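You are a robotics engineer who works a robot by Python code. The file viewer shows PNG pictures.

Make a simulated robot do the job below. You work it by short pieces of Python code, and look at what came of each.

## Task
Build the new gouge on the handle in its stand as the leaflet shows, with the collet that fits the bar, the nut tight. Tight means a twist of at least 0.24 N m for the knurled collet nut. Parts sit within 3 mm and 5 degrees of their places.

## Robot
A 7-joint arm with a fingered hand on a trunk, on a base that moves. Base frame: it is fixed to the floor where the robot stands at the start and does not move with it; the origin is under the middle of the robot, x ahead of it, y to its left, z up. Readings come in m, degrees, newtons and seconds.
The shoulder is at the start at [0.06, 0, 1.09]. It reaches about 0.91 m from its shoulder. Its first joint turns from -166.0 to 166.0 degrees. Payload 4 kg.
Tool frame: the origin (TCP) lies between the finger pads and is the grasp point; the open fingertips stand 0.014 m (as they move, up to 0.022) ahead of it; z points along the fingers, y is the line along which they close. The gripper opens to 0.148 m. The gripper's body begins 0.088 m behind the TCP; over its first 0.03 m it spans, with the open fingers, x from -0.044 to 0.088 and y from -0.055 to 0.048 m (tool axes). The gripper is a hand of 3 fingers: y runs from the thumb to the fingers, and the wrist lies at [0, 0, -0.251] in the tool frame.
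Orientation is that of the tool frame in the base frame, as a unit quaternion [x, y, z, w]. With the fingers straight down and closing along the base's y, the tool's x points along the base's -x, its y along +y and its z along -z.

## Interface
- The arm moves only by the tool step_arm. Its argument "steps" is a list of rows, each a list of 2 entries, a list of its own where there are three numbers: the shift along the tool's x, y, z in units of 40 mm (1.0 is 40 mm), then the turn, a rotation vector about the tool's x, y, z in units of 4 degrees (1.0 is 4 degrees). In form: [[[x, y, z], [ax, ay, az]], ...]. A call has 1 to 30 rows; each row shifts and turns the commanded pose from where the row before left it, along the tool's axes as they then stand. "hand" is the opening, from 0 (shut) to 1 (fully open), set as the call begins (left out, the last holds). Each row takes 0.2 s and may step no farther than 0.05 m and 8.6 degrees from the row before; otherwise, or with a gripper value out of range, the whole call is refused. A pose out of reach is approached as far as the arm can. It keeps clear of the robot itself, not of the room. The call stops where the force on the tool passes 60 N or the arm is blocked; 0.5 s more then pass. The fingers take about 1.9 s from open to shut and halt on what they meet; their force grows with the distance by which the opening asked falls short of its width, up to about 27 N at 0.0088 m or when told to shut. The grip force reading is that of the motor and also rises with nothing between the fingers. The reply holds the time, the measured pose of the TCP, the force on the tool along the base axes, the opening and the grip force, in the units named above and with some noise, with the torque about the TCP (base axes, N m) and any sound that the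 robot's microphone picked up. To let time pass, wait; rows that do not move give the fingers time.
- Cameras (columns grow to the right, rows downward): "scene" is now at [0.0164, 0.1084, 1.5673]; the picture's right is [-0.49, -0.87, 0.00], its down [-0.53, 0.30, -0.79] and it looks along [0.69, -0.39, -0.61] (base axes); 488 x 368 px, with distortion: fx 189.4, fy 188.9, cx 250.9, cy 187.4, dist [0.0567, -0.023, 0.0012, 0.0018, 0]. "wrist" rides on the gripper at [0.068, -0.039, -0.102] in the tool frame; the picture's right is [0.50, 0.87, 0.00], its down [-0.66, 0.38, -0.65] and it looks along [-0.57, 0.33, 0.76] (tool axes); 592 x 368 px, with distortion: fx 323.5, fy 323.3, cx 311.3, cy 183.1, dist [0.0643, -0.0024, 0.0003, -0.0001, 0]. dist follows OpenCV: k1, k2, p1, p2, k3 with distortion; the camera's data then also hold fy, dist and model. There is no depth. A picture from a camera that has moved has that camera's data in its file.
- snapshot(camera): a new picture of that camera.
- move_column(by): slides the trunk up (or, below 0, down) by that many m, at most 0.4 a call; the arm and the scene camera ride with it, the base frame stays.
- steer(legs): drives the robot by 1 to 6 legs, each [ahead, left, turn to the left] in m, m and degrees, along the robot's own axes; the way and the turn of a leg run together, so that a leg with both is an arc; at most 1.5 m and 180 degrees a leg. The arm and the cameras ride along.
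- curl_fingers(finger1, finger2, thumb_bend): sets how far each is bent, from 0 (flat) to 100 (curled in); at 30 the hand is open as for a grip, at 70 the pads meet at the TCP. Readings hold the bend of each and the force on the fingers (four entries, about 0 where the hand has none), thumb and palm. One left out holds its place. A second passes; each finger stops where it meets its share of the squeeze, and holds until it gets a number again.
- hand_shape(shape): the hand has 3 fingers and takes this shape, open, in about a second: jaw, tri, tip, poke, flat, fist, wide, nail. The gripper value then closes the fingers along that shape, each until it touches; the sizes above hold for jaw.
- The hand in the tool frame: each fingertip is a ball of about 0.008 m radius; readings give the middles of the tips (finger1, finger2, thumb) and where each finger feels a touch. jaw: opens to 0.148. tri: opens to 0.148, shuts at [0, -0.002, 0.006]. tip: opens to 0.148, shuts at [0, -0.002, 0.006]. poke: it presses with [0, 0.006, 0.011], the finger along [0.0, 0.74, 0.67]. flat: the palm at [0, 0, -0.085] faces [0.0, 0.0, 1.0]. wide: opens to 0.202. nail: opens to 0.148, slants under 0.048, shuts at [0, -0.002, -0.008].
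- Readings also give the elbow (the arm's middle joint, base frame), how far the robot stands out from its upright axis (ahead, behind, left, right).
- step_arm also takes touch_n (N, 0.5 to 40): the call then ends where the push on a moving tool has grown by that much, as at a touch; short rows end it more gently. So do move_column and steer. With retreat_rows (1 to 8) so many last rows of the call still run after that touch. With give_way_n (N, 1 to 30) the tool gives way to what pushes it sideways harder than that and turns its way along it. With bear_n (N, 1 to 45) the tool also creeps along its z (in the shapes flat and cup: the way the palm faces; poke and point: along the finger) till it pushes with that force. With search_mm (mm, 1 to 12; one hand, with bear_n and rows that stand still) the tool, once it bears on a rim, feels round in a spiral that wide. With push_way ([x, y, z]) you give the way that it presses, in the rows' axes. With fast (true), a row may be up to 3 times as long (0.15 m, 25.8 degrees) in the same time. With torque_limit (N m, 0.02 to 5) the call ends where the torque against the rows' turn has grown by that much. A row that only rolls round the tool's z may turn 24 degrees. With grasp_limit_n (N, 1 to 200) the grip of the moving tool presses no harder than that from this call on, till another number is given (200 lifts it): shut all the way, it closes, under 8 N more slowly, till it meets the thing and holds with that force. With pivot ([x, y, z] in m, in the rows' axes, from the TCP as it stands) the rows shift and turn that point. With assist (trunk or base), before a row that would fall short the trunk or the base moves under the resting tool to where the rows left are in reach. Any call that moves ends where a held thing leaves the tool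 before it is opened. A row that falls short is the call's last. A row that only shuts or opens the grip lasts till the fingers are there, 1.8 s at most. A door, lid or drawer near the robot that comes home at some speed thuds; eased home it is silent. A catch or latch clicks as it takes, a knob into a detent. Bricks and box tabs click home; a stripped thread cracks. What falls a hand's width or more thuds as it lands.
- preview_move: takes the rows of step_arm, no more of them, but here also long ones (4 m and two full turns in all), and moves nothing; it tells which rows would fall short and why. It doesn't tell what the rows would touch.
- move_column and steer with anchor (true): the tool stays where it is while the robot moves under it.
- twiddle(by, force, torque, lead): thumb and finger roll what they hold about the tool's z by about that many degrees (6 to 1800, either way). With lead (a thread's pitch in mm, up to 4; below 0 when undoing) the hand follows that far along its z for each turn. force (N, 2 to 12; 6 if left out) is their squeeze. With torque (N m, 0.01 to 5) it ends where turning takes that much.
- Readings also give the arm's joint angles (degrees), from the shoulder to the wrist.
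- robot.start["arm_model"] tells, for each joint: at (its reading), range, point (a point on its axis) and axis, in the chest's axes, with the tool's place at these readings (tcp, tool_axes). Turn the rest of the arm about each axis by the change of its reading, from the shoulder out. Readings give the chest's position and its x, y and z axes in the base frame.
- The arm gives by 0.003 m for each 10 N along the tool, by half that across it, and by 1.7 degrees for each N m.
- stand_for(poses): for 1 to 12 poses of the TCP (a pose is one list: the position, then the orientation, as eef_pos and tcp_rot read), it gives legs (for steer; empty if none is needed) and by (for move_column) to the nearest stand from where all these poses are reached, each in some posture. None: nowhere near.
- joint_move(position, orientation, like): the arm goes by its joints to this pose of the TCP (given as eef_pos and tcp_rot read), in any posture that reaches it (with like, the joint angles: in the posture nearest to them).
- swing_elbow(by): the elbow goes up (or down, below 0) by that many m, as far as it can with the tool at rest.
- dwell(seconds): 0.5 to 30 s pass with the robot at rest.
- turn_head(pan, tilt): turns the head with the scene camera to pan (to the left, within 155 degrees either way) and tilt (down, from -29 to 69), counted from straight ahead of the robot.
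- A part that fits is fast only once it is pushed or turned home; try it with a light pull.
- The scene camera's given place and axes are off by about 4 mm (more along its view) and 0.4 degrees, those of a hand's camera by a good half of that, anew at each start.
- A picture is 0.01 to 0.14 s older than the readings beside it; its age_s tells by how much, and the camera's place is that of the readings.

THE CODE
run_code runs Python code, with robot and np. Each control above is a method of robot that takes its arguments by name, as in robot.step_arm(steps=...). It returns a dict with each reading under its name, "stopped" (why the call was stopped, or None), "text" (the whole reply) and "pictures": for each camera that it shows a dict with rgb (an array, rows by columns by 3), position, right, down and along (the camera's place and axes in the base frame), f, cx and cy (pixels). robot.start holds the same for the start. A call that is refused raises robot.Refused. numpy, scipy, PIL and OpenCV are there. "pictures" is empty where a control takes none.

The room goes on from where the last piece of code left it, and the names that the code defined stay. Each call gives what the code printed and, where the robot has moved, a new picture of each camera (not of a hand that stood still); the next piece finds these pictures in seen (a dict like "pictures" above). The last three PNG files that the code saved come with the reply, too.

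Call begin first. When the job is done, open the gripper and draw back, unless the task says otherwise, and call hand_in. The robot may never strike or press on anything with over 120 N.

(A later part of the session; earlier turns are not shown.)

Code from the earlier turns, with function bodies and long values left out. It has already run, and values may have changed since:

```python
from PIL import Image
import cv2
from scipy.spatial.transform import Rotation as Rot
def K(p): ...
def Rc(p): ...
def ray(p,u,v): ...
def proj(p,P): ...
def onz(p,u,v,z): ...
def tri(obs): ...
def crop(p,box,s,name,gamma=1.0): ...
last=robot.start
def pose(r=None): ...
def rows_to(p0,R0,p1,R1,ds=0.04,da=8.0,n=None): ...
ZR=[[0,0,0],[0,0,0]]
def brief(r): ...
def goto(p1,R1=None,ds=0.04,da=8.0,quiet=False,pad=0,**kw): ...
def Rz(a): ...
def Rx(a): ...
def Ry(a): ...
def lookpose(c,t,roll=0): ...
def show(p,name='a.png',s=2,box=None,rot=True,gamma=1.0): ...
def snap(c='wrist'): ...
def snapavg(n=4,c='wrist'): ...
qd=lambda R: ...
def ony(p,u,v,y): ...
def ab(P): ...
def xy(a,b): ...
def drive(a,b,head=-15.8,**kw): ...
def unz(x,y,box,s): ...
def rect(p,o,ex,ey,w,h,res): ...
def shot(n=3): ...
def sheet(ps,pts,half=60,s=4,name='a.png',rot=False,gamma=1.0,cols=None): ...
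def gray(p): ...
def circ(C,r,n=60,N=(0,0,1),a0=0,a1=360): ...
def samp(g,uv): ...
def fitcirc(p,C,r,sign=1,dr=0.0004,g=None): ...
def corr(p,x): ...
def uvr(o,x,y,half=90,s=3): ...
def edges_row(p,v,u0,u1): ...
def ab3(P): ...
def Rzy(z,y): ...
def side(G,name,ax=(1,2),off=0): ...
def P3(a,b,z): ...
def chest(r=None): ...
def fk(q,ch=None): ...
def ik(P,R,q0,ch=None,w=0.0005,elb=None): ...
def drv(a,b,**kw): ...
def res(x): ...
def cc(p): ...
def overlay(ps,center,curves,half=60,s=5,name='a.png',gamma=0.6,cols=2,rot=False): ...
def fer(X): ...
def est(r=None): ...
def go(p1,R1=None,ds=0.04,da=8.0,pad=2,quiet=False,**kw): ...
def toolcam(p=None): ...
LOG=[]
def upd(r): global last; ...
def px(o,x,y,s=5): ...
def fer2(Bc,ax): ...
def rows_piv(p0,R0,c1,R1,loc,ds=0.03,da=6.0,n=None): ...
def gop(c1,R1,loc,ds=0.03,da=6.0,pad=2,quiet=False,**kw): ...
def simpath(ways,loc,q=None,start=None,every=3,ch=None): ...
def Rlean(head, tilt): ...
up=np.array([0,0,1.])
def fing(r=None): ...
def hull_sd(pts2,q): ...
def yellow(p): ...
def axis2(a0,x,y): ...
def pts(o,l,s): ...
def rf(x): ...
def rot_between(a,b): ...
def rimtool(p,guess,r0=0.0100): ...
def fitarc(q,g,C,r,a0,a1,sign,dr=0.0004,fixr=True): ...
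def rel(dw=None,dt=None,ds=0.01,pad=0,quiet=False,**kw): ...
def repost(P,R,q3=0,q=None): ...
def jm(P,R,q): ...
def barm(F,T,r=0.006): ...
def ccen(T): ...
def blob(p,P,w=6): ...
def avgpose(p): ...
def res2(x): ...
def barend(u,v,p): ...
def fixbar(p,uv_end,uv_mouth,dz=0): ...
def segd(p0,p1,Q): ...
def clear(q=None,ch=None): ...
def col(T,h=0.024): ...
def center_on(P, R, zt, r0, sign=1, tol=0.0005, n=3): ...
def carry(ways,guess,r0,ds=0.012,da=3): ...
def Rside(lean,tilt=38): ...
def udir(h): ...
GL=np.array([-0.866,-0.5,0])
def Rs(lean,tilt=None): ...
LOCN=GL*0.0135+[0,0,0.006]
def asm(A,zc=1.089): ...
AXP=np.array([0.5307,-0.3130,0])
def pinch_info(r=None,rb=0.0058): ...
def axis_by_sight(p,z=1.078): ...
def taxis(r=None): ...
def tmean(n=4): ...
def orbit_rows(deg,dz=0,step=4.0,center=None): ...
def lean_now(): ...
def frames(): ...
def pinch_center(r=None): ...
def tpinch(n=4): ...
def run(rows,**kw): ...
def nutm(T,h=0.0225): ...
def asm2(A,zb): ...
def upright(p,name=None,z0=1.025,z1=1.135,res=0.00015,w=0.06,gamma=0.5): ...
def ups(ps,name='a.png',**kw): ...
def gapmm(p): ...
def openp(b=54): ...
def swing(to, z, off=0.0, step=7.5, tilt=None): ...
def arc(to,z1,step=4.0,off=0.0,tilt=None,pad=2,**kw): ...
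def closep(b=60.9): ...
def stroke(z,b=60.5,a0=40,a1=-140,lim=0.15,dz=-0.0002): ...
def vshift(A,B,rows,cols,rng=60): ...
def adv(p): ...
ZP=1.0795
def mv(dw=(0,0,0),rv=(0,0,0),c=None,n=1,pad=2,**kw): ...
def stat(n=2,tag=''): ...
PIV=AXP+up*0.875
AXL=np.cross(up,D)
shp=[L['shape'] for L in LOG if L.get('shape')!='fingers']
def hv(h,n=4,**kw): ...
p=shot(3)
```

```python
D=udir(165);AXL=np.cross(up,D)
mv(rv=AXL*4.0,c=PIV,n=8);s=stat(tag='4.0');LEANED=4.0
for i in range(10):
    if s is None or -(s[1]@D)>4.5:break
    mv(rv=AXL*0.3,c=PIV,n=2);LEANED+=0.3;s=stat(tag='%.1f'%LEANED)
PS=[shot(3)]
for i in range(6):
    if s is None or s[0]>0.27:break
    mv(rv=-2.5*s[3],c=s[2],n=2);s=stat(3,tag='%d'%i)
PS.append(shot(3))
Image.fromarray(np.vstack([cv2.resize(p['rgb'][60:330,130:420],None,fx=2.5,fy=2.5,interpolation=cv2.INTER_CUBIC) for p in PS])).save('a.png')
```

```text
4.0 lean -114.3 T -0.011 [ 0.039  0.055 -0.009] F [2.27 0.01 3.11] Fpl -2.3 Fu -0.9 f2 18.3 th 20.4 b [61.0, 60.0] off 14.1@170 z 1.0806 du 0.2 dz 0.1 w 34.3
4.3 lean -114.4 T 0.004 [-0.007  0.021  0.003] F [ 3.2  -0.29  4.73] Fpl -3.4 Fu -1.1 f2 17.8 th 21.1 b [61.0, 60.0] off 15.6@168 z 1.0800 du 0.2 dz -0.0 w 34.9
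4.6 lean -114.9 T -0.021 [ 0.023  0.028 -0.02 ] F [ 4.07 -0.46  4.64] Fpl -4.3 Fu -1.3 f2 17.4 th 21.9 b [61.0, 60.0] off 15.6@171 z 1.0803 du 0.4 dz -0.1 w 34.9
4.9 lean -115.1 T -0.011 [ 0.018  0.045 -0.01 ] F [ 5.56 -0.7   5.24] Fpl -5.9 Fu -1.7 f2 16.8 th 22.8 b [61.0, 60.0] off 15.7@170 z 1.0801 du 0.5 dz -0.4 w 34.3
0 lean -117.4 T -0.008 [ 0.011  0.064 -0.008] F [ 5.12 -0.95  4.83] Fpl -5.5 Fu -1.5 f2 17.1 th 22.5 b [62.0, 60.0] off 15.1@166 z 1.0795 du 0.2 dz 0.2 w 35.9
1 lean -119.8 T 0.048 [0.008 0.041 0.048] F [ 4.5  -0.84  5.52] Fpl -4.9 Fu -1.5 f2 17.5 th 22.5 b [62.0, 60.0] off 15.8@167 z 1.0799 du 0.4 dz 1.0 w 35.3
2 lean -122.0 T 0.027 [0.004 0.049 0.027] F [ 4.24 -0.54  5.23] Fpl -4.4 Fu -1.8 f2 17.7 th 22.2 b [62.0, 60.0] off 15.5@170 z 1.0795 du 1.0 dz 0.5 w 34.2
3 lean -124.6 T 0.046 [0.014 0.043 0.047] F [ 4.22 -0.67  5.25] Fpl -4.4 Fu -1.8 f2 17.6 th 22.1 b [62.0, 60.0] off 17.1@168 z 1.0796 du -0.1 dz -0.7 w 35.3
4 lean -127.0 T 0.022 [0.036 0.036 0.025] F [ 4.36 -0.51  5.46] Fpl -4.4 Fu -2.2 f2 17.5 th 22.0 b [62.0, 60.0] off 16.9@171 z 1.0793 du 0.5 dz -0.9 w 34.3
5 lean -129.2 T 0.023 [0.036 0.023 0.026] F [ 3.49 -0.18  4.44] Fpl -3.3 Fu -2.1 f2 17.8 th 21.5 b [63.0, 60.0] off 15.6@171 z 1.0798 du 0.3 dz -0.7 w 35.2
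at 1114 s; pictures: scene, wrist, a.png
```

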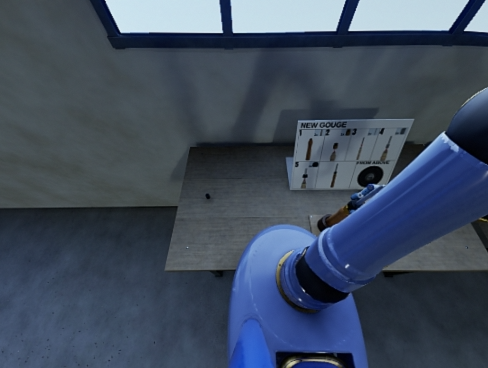

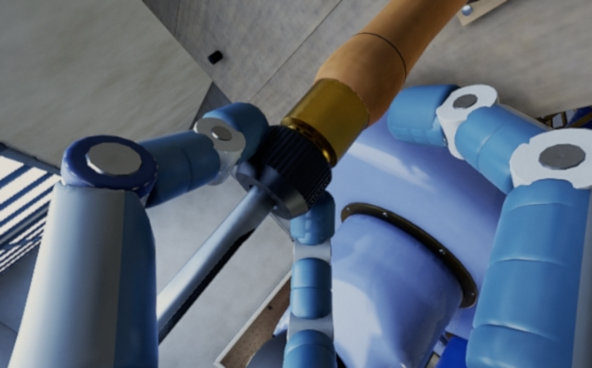

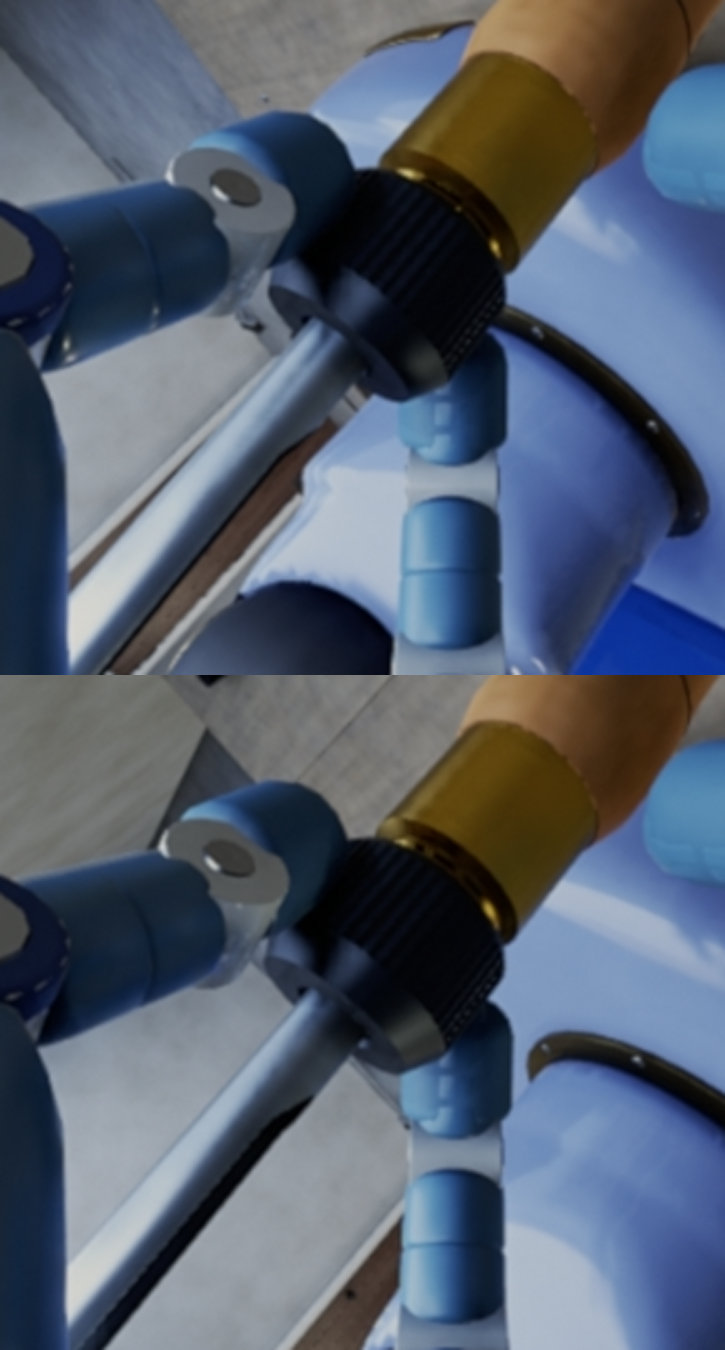

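```python
def grip18(h=0.18):
    for hh in(0.31,0.24,h): upd(robot.step_arm(steps=[ZR]*4,hand=hh))
    return upd(robot.curl_fingers(finger1=48))
def leanin(F=5.0,phi=5):
    global D,LEANED
    u,pl=frames();D=Rz(phi)@np.array([pl[0],pl[1],0]);D/=np.linalg.norm(D);AXL=np.cross(up,D)
    r=mv(rv=AXL*4.0,c=PIV,n=8,pad=3);LEANED=4.0
    for i in range(8):
        f=-np.array(r['mean force'])@D
        if f>F-0.6:break
        d=min(0.5,(F-f)/4.5);r=mv(rv=AXL*d,c=PIV,n=2,pad=3);LEANED+=d
    return r
def leanout():
    c=pinch_center();v=c-AXP;v[2]=0;v/=np.linalg.norm(v)
    mv(rv=-np.cross(up,v)*(LEANED-0.3),c=PIV,n=8)
def release():
    upd(robot.curl_fingers(finger1=40));return openp()
def wturn(deg,F=5.0,Fz=3.0,lim=0.15):
    # orbit about the socket's axis with the lean kept; correct the side load as it goes
    global D
    Fm=np.array(last.get('mean force') or last['ft_force']);c=pinch_center();v=c-AXP;v[2]=0;v/=np.linalg.norm(v);u,pl=frames()
    dr=np.clip((F+Fm@v)/1.5,-1.5,1.5)/1000;dz=np.clip((Fm[2]-Fz)/4,-0.7,0.7)/1000
    t=np.cross(up,v);dt=np.clip((Fm@t)/3,-1,1)/1000*0
    tp,tR=pose();n=max(1,int(np.ceil(abs(deg)/4)));rows=[];pp,RR=tp,tR
    for i in range(1,n+1):
        Q=Rz(deg*i/n);R=Q@tR;P=AXP+Q@(tp+(v*dr+t*dt)*i/n-AXP)+up*dz*i/n
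        rows.append([list(map(float,RR.T@(P-pp)/0.04)),list(map(float,np.degrees(Rot.from_matrix(RR.T@R).as_rotvec())/4))]);pp,RR=P,R
    return run(rows+[ZR]*3,torque_limit=lim)
leanout();stat(1,'up');release();gop(AXP+up*ZP,Rs(-125),LOCN,ds=0.003,pad=2,quiet=True)
pA=shot(3);print(gapmm(pA))
swing(40,ZP,step=6);gop(AXP+up*ZP,Rs(40),LOCN,ds=0.003,pad=3,quiet=True)
grip18();s=stat(1,'grip');leanin();s=stat(2,'lean')
for i in range(9):
    if s is None or s[0]>0.15:break
    r=wturn(-19);s=stat(2,'%d'%i)
    if r['stopped']:break
p=shot(3);Image.fromarray(p['rgb']).resize((1184,736),Image.LANCZOS).save('a.png')
```

```text
up lean -125.0 T 0.001 [0.018 0.099 0.001] F [0.19 0.18 1.41] Fpl -0.1 Fu -0.3 f2 19.0 th 18.8 b [63.0, 60.0] off 1.0@-162 z 1.0794 du 0.7 dz 0.0 w 34.5
(np.float64(32.3), np.float64(1.0374), -94)
grip lean 40.7 T -0.042 [-0.123 -0.125 -0.039] F [-0.55 -0.44  2.4 ] Fpl 0.0 Fu -0.7 f2 26.9 th 26.3 b [62.0, 60.0] off 5.6@-0 z 1.0793 du -0.2 dz -0.3 w 36.2
lean lean 36.2 T -0.037 [-0.144 -0.126 -0.032] F [-5.2   3.3   5.31] Fpl -6.2 Fu -2.2 f2 25.2 th 31.0 b [63.0, 60.0] off 13.6@-26 z 1.0804 du -0.2 dz -0.1 w 36.0
0 lean 16.9 T 0.029 [-0.248 -0.115  0.035] F [-2.45  1.52  3.3 ] Fpl -2.5 Fu -1.9 f2 27.7 th 29.5 b [65.0, 60.0] off 10.9@-42 z 1.0793 du -1.7 dz 0.5 w 35.1
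1 lean -1.9 T 0.016 [-0.241 -0.04   0.022] F [-3.72  2.14  2.72] Fpl -2.4 Fu -3.8 f2 26.9 th 29.1 b [65.0, 60.0] off 12.3@-55 z 1.0798 du -1.1 dz 0.6 w 35.3
2 lean -20.7 T 0.053 [-0.225  0.044  0.059] F [-2.39  2.85  3.7 ] Fpl -2.3 Fu -3.2 f2 27.4 th 29.2 b [65.0, 60.0] off 12.7@-75 z 1.0775 du -1.5 dz -0.1 w 35.1
3 lean -39.9 T 0.044 [-0.165  0.093  0.051] F [-1.72  2.75  3.31] Fpl -1.4 Fu -3.1 f2 26.8 th 28.2 b [66.0, 60.0] off 15.4@-92 z 1.0789 du -1.5 dz 0.2 w 34.7
4 lean -59.3 T 0.047 [-0.145  0.155  0.054] F [0.47 3.38 3.22] Fpl -2.5 Fu -2.7 f2 27.1 th 29.3 b [66.0, 60.0] off 17.1@-113 z 1.0786 du -1.3 dz -0.7 w 35.7
5 lean -77.7 T 0.012 [-0.087  0.228  0.021] F [2.62 4.6  3.39] Fpl -4.0 Fu -3.9 f2 27.1 th 30.1 b [66.0, 60.0] off 15.8@-130 z 1.0783 du -0.8 dz -0.2 w 34.7
6 lean -96.5 T 0.022 [-0.013  0.219  0.032] F [3.53 3.63 3.84] Fpl -3.6 Fu -4.0 f2 26.4 th 29.4 b [66.0, 60.0] off 14.9@-140 z 1.0774 du -1.2 dz -0.3 w 33.7
7 lean -115.6 T 0.045 [0.044 0.223 0.054] F [4.54 2.26 1.39] Fpl -3.5 Fu -4.0 f2 26.4 th 29.1 b [66.0, 60.0] off 14.1@-155 z 1.0769 du -1.3 dz 0.2 w 34.6
8 lean -134.6 T 0.026 [0.132 0.206 0.038] F [ 6.76 -0.02  1.38] Fpl -5.2 Fu -4.7 f2 25.8 th 30.5 b [66.0, 60.0] off 16.3@-173 z 1.0788 du 0.0 dz -0.4 w 35.1
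at 1161 s; pictures: scene, wrist, a.png
```

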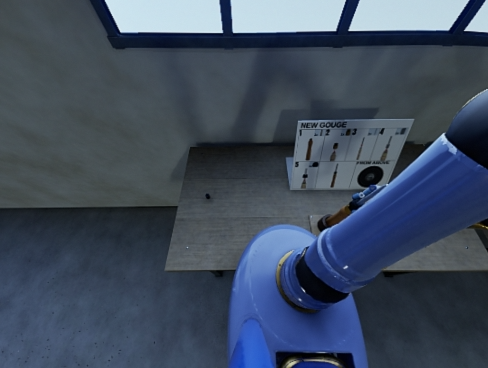

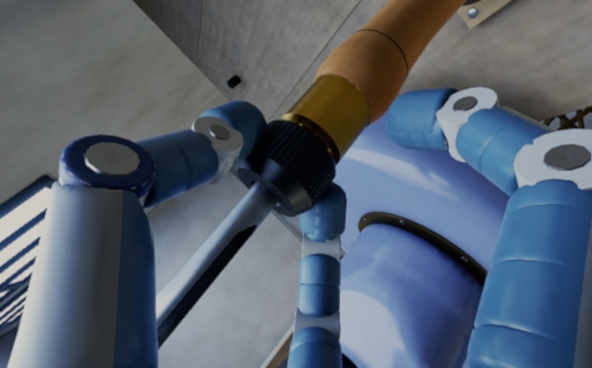

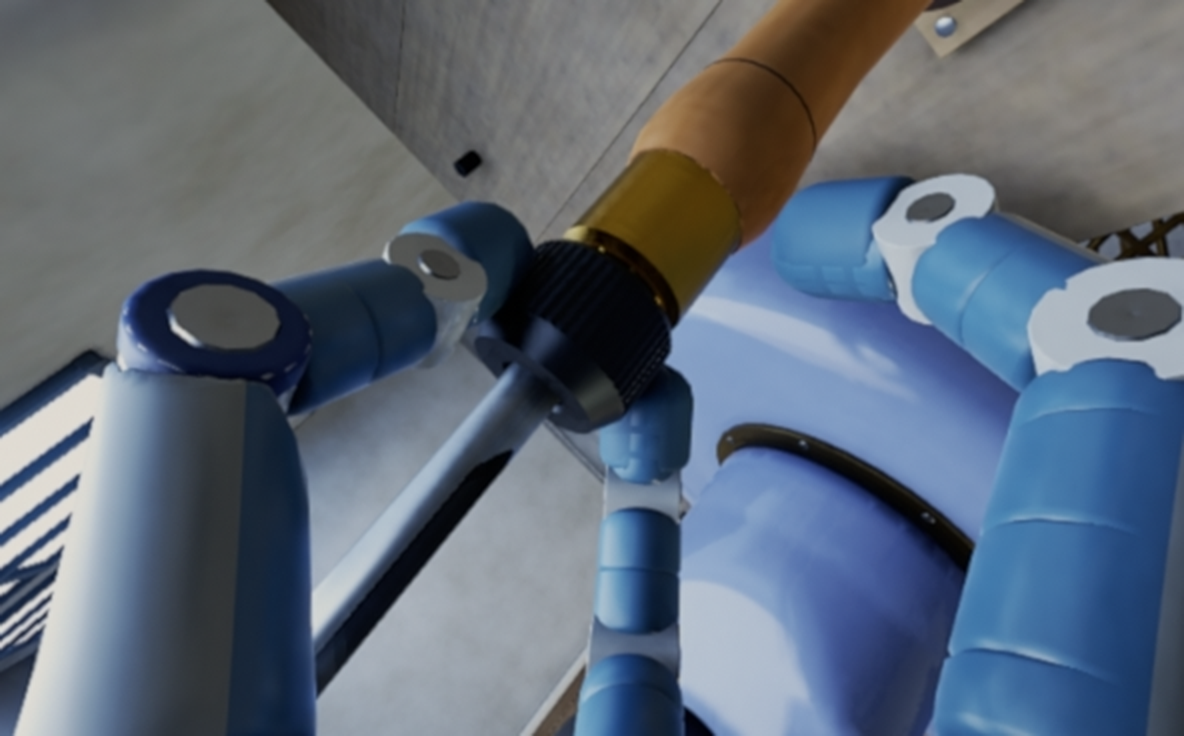

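```python
def finish_stroke():
    leanout();l=lean_now();release();gop(AXP+up*ZP,Rs(l),LOCN,ds=0.003,pad=2,quiet=True)
    p=shot(3);print('GAP',gapmm(p),'lean',round(l));return p
def wstroke(a0=40,n=9,lim=0.13):
    swing(a0,ZP,step=6);gop(AXP+up*ZP,Rs(a0),LOCN,ds=0.003,pad=3,quiet=True)
    grip18(0.19);s=stat(1,'grip');leanin();s=stat(2,'lean')
    for i in range(n):
        if s is None or s[0]>lim:return False
        r=wturn(-19);s=stat(2,'%d'%i)
        if r['stopped']:return False
    return s is not None and s[0]<=lim
pB=finish_stroke()
ZP=1.079
ok=wstroke()
pl_=[pA,pB]
if ok: pl_.append(finish_stroke())
ups(pl_)
```

```text
GAP (np.float64(31.6), np.float64(1.038), -100) lean -132
grip lean 40.0 T -0.059 [-0.062 -0.006 -0.058] F [-0.26 -0.05  0.88] Fpl -0.1 Fu -0.2 f2 15.1 th 15.5 b [60.0, 61.0] off 2.1@18 z 1.0798 du -0.6 dz -0.6 w 35.2
lean lean 35.9 T -0.004 [-0.017 -0.068 -0.005] F [-6.43  3.5   1.82] Fpl -6.9 Fu -3.2 f2 13.2 th 20.0 b [62.0, 60.0] off 10.9@-37 z 1.0797 du 0.1 dz -0.3 w 36.0
0 lean 16.8 T 0.034 [-0.087 -0.058  0.035] F [-2.8   1.52  4.3 ] Fpl -2.7 Fu -2.2 f2 15.0 th 18.2 b [63.0, 60.0] off 10.0@-46 z 1.0794 du 0.0 dz 0.2 w 34.5
1 lean -1.9 T 0.043 [-0.07  -0.04   0.042] F [-3.2   1.73  1.4 ] Fpl -1.9 Fu -3.3 f2 14.7 th 17.0 b [63.0, 60.0] off 11.3@-72 z 1.0777 du 0.6 dz -1.4 w 34.8
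2 lean -20.4 T 0.074 [-0.058 -0.025  0.073] F [-1.2   0.76  4.8 ] Fpl -0.7 Fu -1.4 f2 15.2 th 16.0 b [64.0, 60.0] off 14.4@-84 z 1.0782 du 0.1 dz -0.3 w 34.3
3 lean -39.9 T 0.123 [-0.101  0.042  0.125] F [-0.06  0.7   1.83] Fpl -0.7 Fu -0.5 f2 16.0 th 16.6 b [65.0, 60.0] off 14.1@-97 z 1.0798 du 0.0 dz 0.0 w 35.3
4 lean -58.8 T 0.101 [-0.094  0.067  0.104] F [-0.13  1.98  4.59] Fpl -1.3 Fu -1.8 f2 17.0 th 18.4 b [67.0, 60.0] off 15.7@-106 z 1.0776 du 0.3 dz -0.0 w 34.8
5 lean -77.9 T 0.175 [-0.112  0.171  0.179] F [0.66 2.12 5.32] Fpl -1.6 Fu -1.9 f2 17.2 th 19.3 b [68.0, 60.0] off 16.1@-134 z 1.0777 du -1.1 dz -1.0 w 35.0
at 1203 s; pictures: scene, wrist, a.png
```

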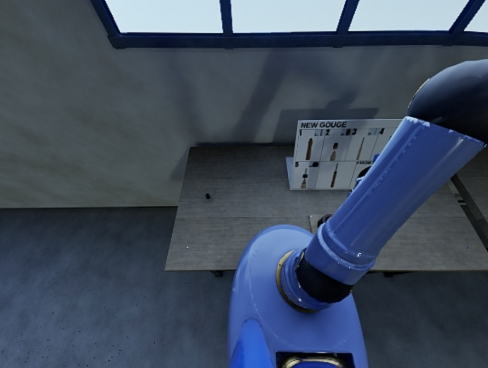

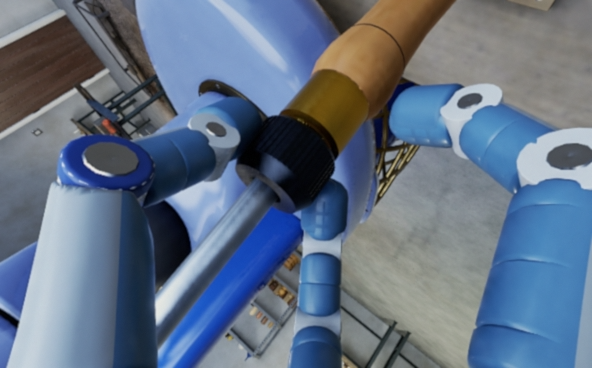

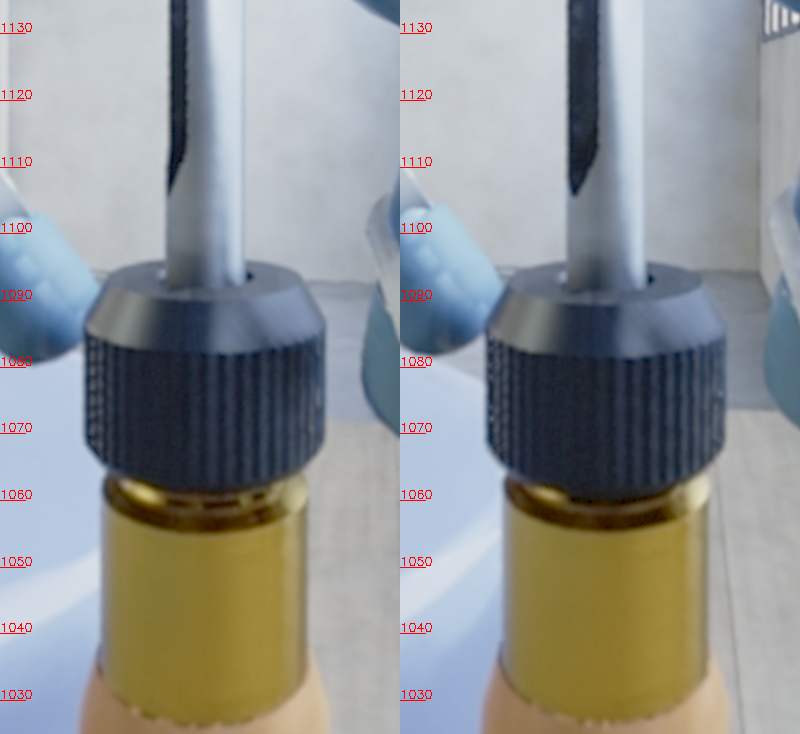

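```python
pC=finish_stroke()
swing(-132,ZP,step=6);pD=shot(3);print(gapmm(pD))
ups([pB,pC,pD])
```

```text
GAP (np.float64(30.9), np.float64(1.0373), -42) lean -75
(np.float64(31.2), np.float64(1.0385), -101)
at 1211 s; pictures: scene, wrist, a.png
```

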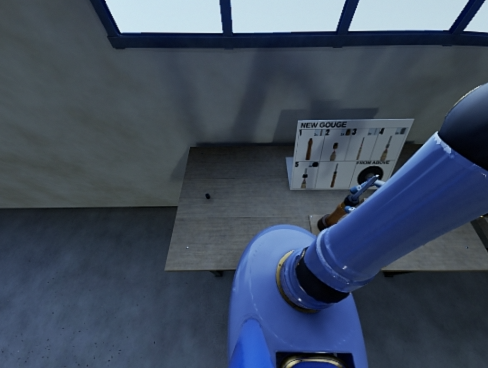

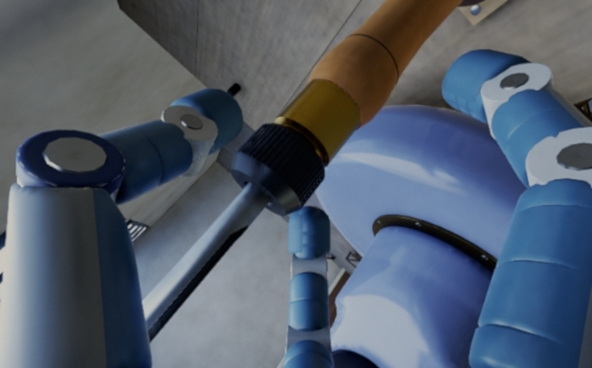

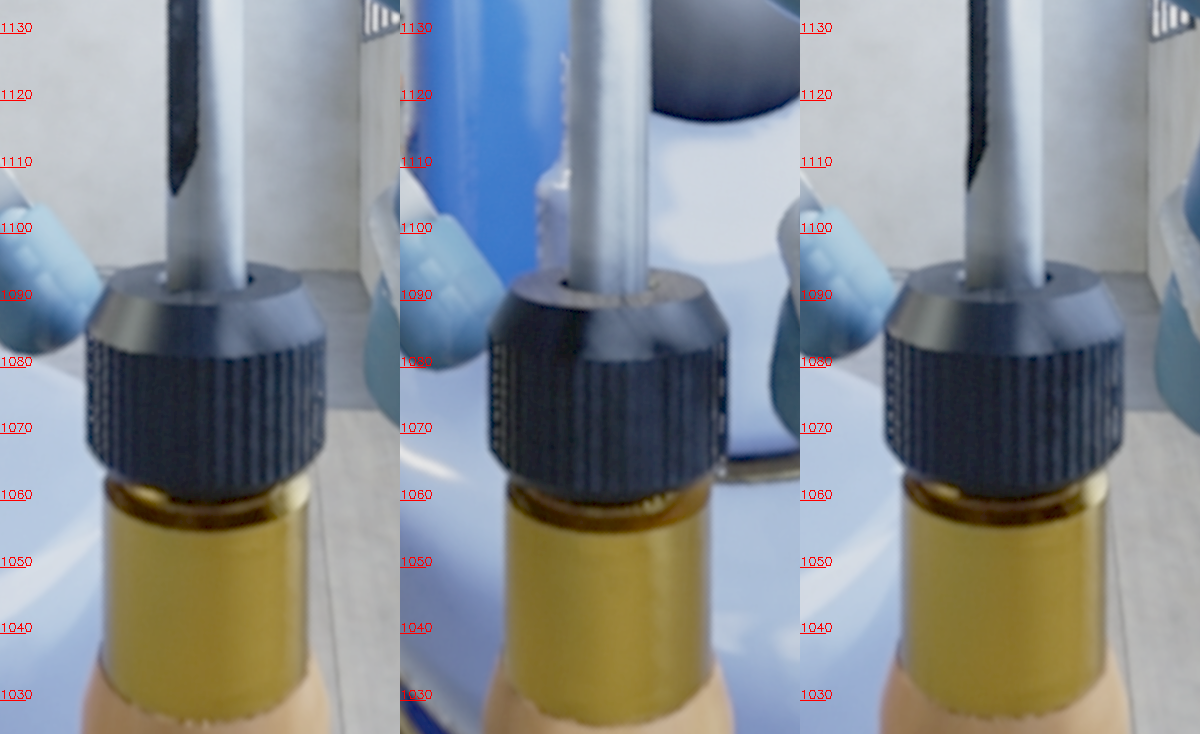

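```python
ZP=1.0785
swing(-55,ZP,step=6);gop(AXP+up*ZP,Rs(-55),LOCN,ds=0.003,pad=3,quiet=True)
T0=np.mean([upd(robot.dwell(seconds=0.5))['wrist_torque'] for i in range(6)],0);print('T0',T0)
grip18(0.17);s=stat(2,'grip');leanin(7.0,phi=15);s=stat(3,'lean')
for i in range(12):
    if s is None or s[0]>0.29:break
    r=wturn(-6,F=7.0,lim=0.2);s=stat(4,'%d'%i)
    if r['stopped']:break
p=shot(3);Image.fromarray(p['rgb']).resize((1184,736),Image.LANCZOS).save('a.png')
```

```text
T0 [-0.01   -0.0067  0.0017]
grip lean -54.6 T 0.027 [-0.074  0.141  0.03 ] F [-0.68 -0.03  1.76] Fpl 0.6 Fu -0.4 f2 25.8 th 25.3 b [62.0, 60.0] off 4.2@-63 z 1.0783 du 1.3 dz 0.2 w 34.3
lean lean -61.4 T -0.006 [-0.035  0.094 -0.001] F [3.51 6.35 4.72] Fpl -6.9 Fu -3.9 f2 22.9 th 30.0 b [63.0, 59.0] off 18.0@-125 z 1.0782 du 0.1 dz -0.5 w 34.3
0 lean -67.4 T 0.060 [-0.082  0.118  0.064] F [2.92 4.81 4.78] Fpl -5.3 Fu -3.3 f2 24.3 th 30.0 b [65.0, 59.0] off 16.6@-125 z 1.0783 du -1.1 dz -0.0 w 34.2
1 lean -72.6 T 0.155 [-0.138  0.201  0.16 ] F [2.88 4.24 5.23] Fpl -4.8 Fu -3.2 f2 24.8 th 30.0 b [66.0, 59.0] off 17.1@-132 z 1.0782 du -1.3 dz -1.1 w 34.8
2 lean -78.5 T 0.168 [-0.184  0.302  0.176] F [3.78 4.73 1.37] Fpl -5.1 Fu -3.9 f2 24.8 th 30.3 b [67.0, 59.0] off 16.8@-135 z 1.0771 du -2.0 dz -2.2 w 35.7
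3 lean -84.6 T 0.177 [-0.163  0.346  0.189] F [3.4  5.23 4.45] Fpl -4.8 Fu -4.9 f2 24.2 th 30.1 b [69.0, 59.0] off 16.3@-132 z 1.0779 du -0.9 dz -1.3 w 35.6
4 lean -90.4 T 0.194 [-0.19   0.399  0.207] F [3.43 5.88 3.07] Fpl -4.3 Fu -5.9 f2 25.5 th 31.3 b [70.0, 59.0] off 17.6@-136 z 1.0765 du -0.5 dz -0.7 w 36.6
5 lean -96.0 T 0.206 [-0.194  0.487  0.221] F [3.85 6.02 2.33] Fpl -4.0 Fu -6.4 f2 26.0 th 32.2 b [71.0, 59.0] off 16.2@-138 z 1.0784 du -1.6 dz -0.9 w 36.3
6 lean -101.9 T 0.170 [-0.159  0.377  0.18 ] F [2.88 6.48 5.12] Fpl -2.6 Fu -6.9 f2 24.0 th 30.0 b [72.0, 58.0] off 15.8@-139 z 1.0784 du -0.8 dz 0.2 w 37.3
7 lean -107.4 T 0.223 [-0.176  0.493  0.24 ] F [3.79 7.51 3.65] Fpl -2.4 Fu -8.3 f2 25.1 th 32.2 b [73.0, 58.0] off 17.6@-139 z 1.0786 du 0.5 dz 0.5 w 39.0
8 lean -114.0 T 0.194 [-0.154  0.557  0.211] F [4.16 7.94 3.33] Fpl -1.7 Fu -8.9 f2 27.1 th 33.5 b [74.0, 58.0] off 16.3@-144 z 1.0774 du -1.5 dz -0.4 w 40.9
9 lean -119.6 T 0.165 [-0.107  0.533  0.181] F [4.5  7.47 3.23] Fpl -1.3 Fu -8.7 f2 27.9 th 33.8 b [75.0, 58.0] off 17.2@-149 z 1.0783 du -0.8 dz 0.3 w 40.3
10 lean -125.8 T 0.122 [-0.076  0.468  0.138] F [4.39 7.31 3.32] Fpl -0.4 Fu -8.5 f2 27.2 th 31.6 b [76.0, 58.0] off 17.8@-148 z 1.0779 du -0.9 dz -0.3 w 37.1
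11 lean -131.7 T 0.049 [-0.031  0.401  0.07 ] F [3.4  6.44 2.38] Fpl 0.9 Fu -7.1 f2 26.8 th 30.1 b [78.0, 58.0] off 17.4@-139 z 1.0786 du -0.3 dz -1.0 w 38.5
at 1273 s; pictures: scene, wrist, a.png
```

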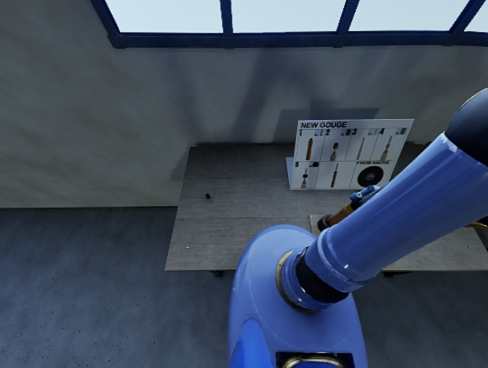

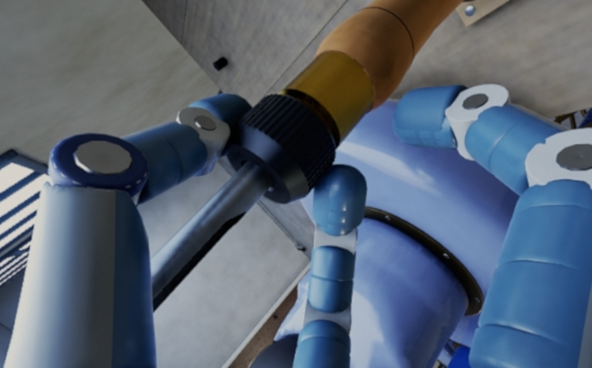

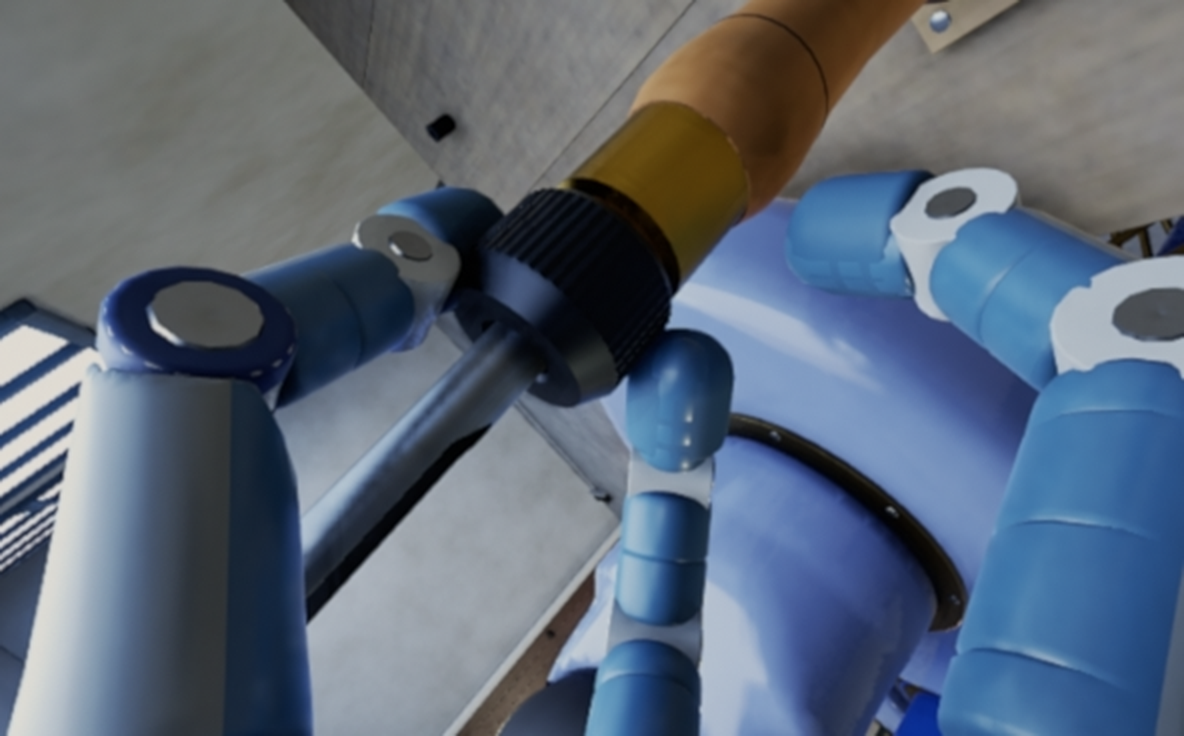

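```python
def upright_back():
    for i in range(8):
        c=pinch_center();v=c-AXP;v[2]=0;d=np.linalg.norm(v)
        if d<0.004:break
        mv(rv=-np.cross(up,v/d)*min(2.0,np.degrees(d/0.205)),c=PIV,n=3,pad=3)
        t=last.get('touch')
        if not(t and t[1] and t[2]):break
    print('off',d,last['mean force'])
upright_back();l=lean_now();release();fing()
gop(AXP+up*ZP,Rs(l),LOCN,ds=0.003,pad=2,quiet=True);pE=shot(3);print(gapmm(pE),l)
swing(-132,ZP);pE=shot(3);print(gapmm(pE));ups([pD,pE])
```

```text
off 0.0007419597579422508 [-0.08, -0.18, -4.5]
bend [40.0, 54.0, 54.0] f [0.1, 0.0, 0.1, 0.0] ff 0.1 tips [[0.0542, 0.0326, 0.0063], [-0.0319, 0.0187, 0.0058], [0.0006, -0.0383, 0.006]] touch None F [0.2, -0.5, -0.6]
(np.float64(31.1), np.float64(1.0384), -101) -132.96915812794302
(np.float64(30.9), np.float64(1.0378), -101)
at 1285 s; pictures: scene, wrist, a.png
```

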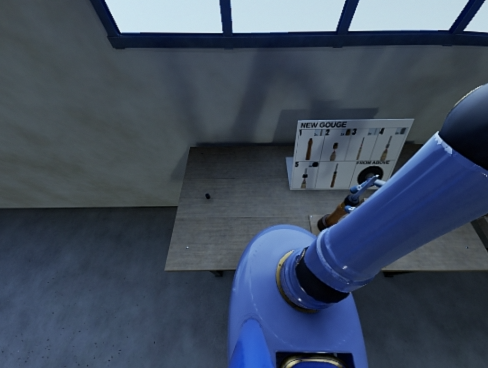

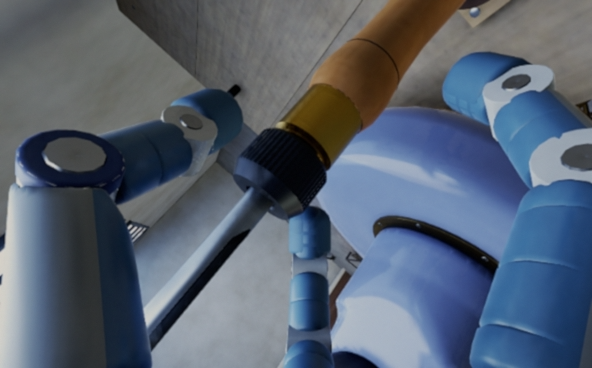

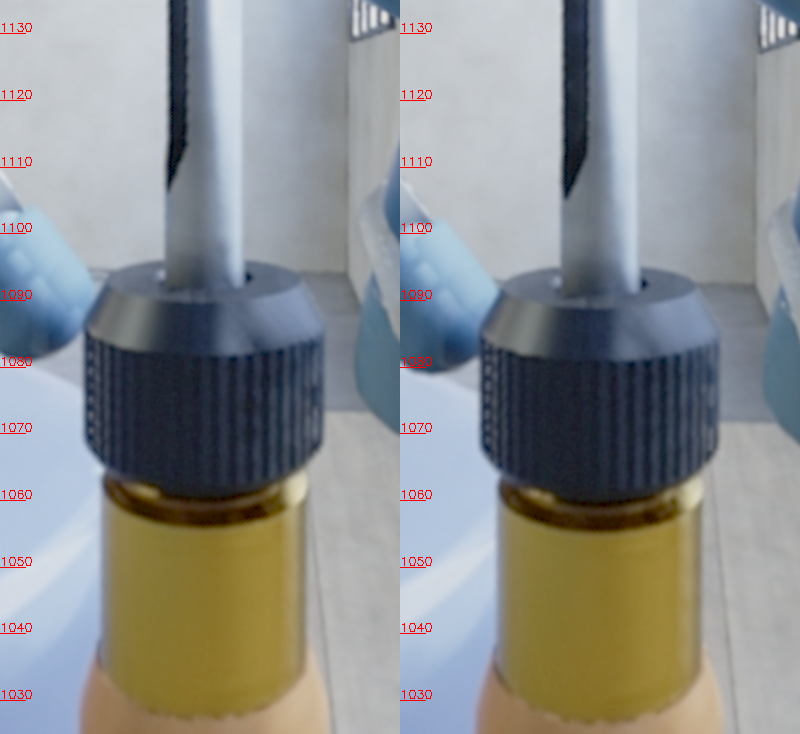

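```python
swing(30,1.082,step=6)
ims=[]
def scn(c,w=50,n=4,k=8):
    ps=[robot.snapshot(camera='scene')['pictures']['scene'] for i in range(n)];q=ps[-1];img=np.mean([x['rgb'] for x in ps],0).astype(np.uint8)
    x,y=np.array(proj(q,np.array([c]))).ravel()[:2];x=int(x);y=int(y)
    im=img[max(0,y-w):y+w,max(0,x-w):x+w];return (255*(cv2.resize(im,(2*w*k,2*w*k),interpolation=cv2.INTER_CUBIC)/255.)**0.7).astype(np.uint8)
ims.append(scn(AXP+up*1.16,k=6))
gop(AXP+up*1.082,Rs(30,33),LOCN,ds=0.003,da=2,pad=3);fing()
ims.append(scn(AXP+up*1.16,k=6))
Image.fromarray(np.hstack(ims)).save('a.png')
p=shot(3);ups([p],'b.png')
```

```text
t 1293.8 pos [ 0.5444 -0.3056  1.0787] z [-0.473 -0.274 -0.838] y [ 0.798 -0.537 -0.274] F [-0.6, 0.0, -0.7] T [0.0, -0.01, 0.0] open 0.0734 ff 0.1 [0.1, 0.0, 0.0, 0.0, 0.0, 0.1] stop None
bend [40.0, 54.0, 54.0] f [0.1, 0.0, 0.0, 0.1] ff 0.1 tips [[0.0542, 0.0326, 0.0063], [-0.0319, 0.0187, 0.0058], [0.0006, -0.0383, 0.006]] touch None F [-0.6, 0.0, -0.7]
at 1294 s; pictures: scene, wrist, a.png, b.png
```

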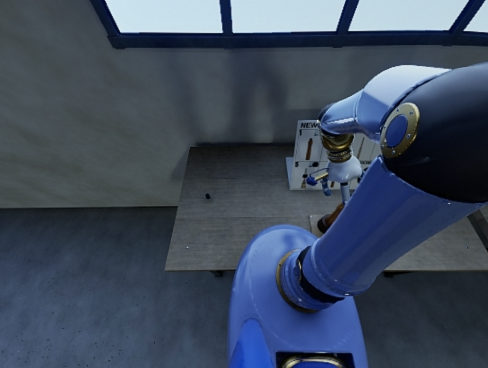

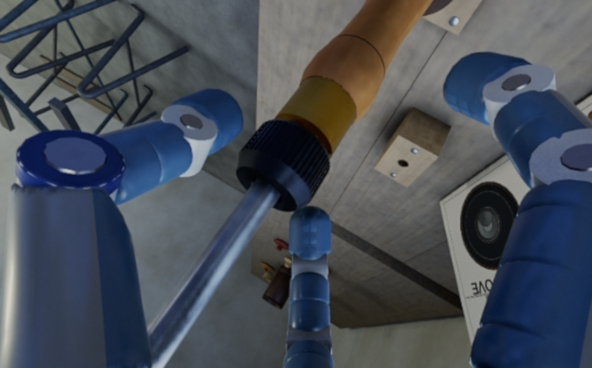

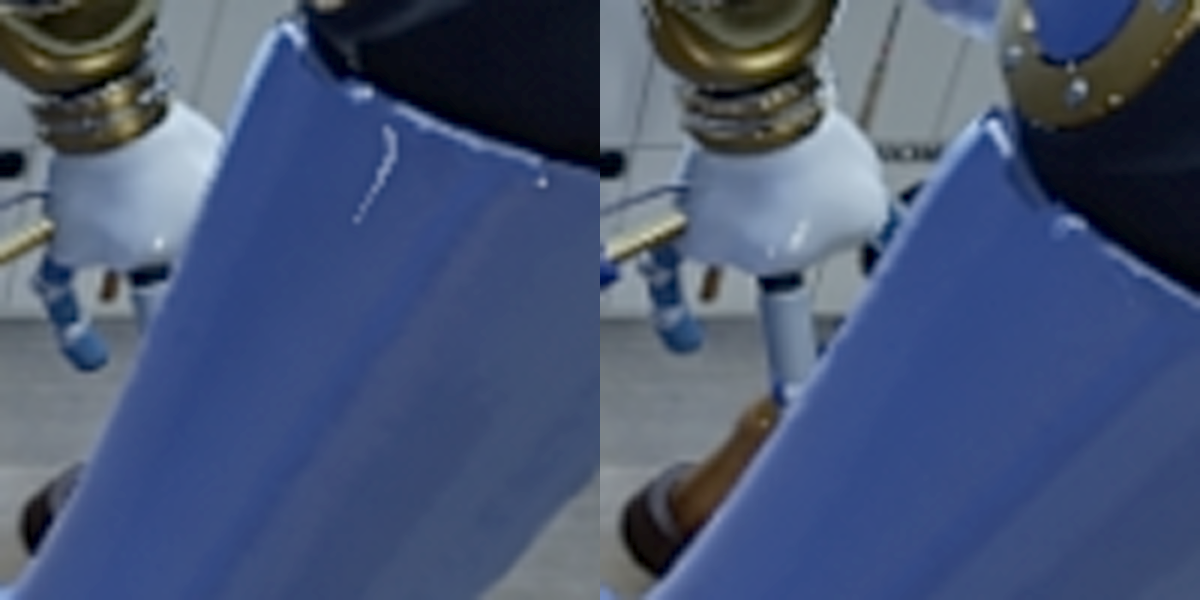

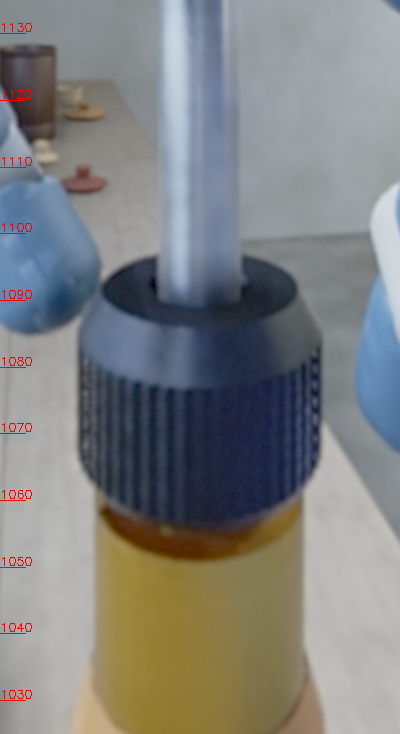

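```python
TH=29;LOC3=GL*0.0115+np.array([0,0,0.006]);Z3=1.0835
swing(-90,1.082,step=6,tilt=33)
gop(AXP+up*Z3,Rs(-90,TH),LOC3,ds=0.003,da=2,pad=3);gop(AXP+up*Z3,Rs(-90,TH),LOC3,ds=0.003,da=2,pad=3)
def circ(P,ax):
    e1=np.cross(ax,[1,0,0]);e1/=np.linalg.norm(e1);e2=np.cross(ax,e1);m=P.mean(0);Q=np.c_[(P-m)@e1,(P-m)@e2]
    s=np.linalg.solve(np.c_[2*Q,np.ones(3)],(Q**2).sum(1));return m+e1*s[0]+e2*s[1],np.sqrt(s[2]+s[0]**2+s[1]**2)
def stat3(n=3,tag=''):
    rs=[upd(robot.dwell(seconds=0.5)) for i in range(n)];r=rs[-1];f=r['finger forces']
    if not all(x.get('touch') and all(x['touch']) for x in rs):
        print(tag,'not three',f,r['mean force'],r.get('touch'));return None
    tp=np.mean([x['eef_pos'] for x in rs],0);tR=Rot.from_quat([x['tcp_rot'] for x in rs]).mean().as_matrix()
    P=tp+np.mean([x['touch'] for x in rs],0)@tR.T;Pt=tp+np.mean([x['fingertips'] for x in rs],0)@tR.T
    ax=P.mean(0)-PIV;ax/=np.linalg.norm(ax);c,rad=circ(P,ax);c2,rad2=circ(Pt,ax);ax=c-PIV;ax/=np.linalg.norm(ax)
    F=np.mean([x['mean force'] for x in rs],0);T=np.mean([x['wrist_torque'] for x in rs],0)+np.cross(tp-c,F);T2=T+np.cross(c-c2,F);u,pl=frames();off=(c-AXP)[:2]
    print(tag,'lean %.1f T %.3f (%.3f)'%(lean_now(),T@ax,T2@ax),'Th %.2f %.2f'%(T@pl,T@u),'Fpl %.1f Fu %.1f Fz %.1f'%(F@pl,F@u,F[2]),'f',f[0],f[1],f[4],'b',r['bend'],'off %.1f@%.0f'%(np.linalg.norm(off)*1000,np.degrees(np.arctan2(off[1],off[0]))),'h',((P-PIV)@ax+PIV[2]).round(4),'r %.1f %.1f'%(rad*1000,rad2*1000),'loc',(tR.T@(c-tp)*1000).round(1))
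    return T@ax,F,c,ax
for h in(0.33,0.27,0.24,0.21):
    r=hv(h)
s=stat3(3)
p=shot(3);Image.fromarray(p['rgb']).resize((1184,736),Image.LANCZOS).save('a.png')
```

```text
t 1300.2 pos [ 0.5313 -0.3251  1.0834] z [ 0.001  0.483 -0.876] y [-0.865 -0.44  -0.243] F [0.1, -0.8, -0.8] T [-0.01, 0.01, 0.03] open 0.0734 ff 0.2 [0.0, 0.1, 0.0, 0.0, 0.0, 0.0] stop None
t 1301.1 pos [ 0.5313 -0.3252  1.0834] z [ 0.001  0.483 -0.876] y [-0.865 -0.44  -0.243] F [-0.2, -0.4, 0.3] T [0.02, 0.01, 0.01] open 0.0734 ff 0.1 [0.1, 0.0, 0.1, 0.0, 0.1, 0.1] stop None
h 0.33 open 0.0486 f 0.0 0.1 0.0 ff 0.0 bend [57.0, 57.0, 57.0] tips [[0.0281, 0.016, 0.006], [-0.0273, 0.0161, 0.0055], [-0.0002, -0.0315, 0.0054]] touch None F [0.19, 0.0, -0.04]
h 0.27 open 0.0403 f 0.0 1.8 1.8 ff 1.1 bend [61.0, 60.0, 59.0] tips [[0.0209, 0.0121, 0.0044], [-0.0227, 0.0135, 0.0052], [-0.0004, -0.0294, 0.0066]] touch [None, [-0.0212, 0.008, 0.0069], [-0.0028, -0.0223, 0.0048]] F [0.05, 0.2, 0.53]
h 0.24 open 0.0369 f 0.0 3.5 3.7 ff 3.7 bend [64.0, 60.0, 60.0] tips [[0.0176, 0.0106, 0.0043], [-0.0227, 0.0135, 0.0052], [0.0004, -0.0266, 0.0058]] touch [None, [-0.0194, 0.0082, 0.0057], [-0.0018, -0.0221, 0.0057]] F [0.01, 0.41, 1.2]
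h 0.21 open 0.0351 f 1.0 12.2 9.8 ff 8.0 bend [68.0, 61.0, 60.0] tips [[0.0138, 0.0082, 0.0023], [-0.0203, 0.0144, 0.0045], [0.0, -0.0258, 0.0056]] touch [[0.0071, 0.0055, 0.0047], [-0.0203, 0.0095, 0.0052], [-0.002, -0.0211, 0.0048]] F [0.15, 0.49, 1.16]
 lean -90.2 T 0.043 (0.043) Th 0.01 0.02 Fpl 0.0 Fu -0.2 Fz 1.1 f 1.1 12.6 11.5 b [69.0, 61.0, 60.0] off 0.8@-138 h [1.0729 1.084  1.0833] r 17.7 22.7 loc [-9.2 -5.5  8.2]
at 1309 s; pictures: scene, wrist, a.png
```

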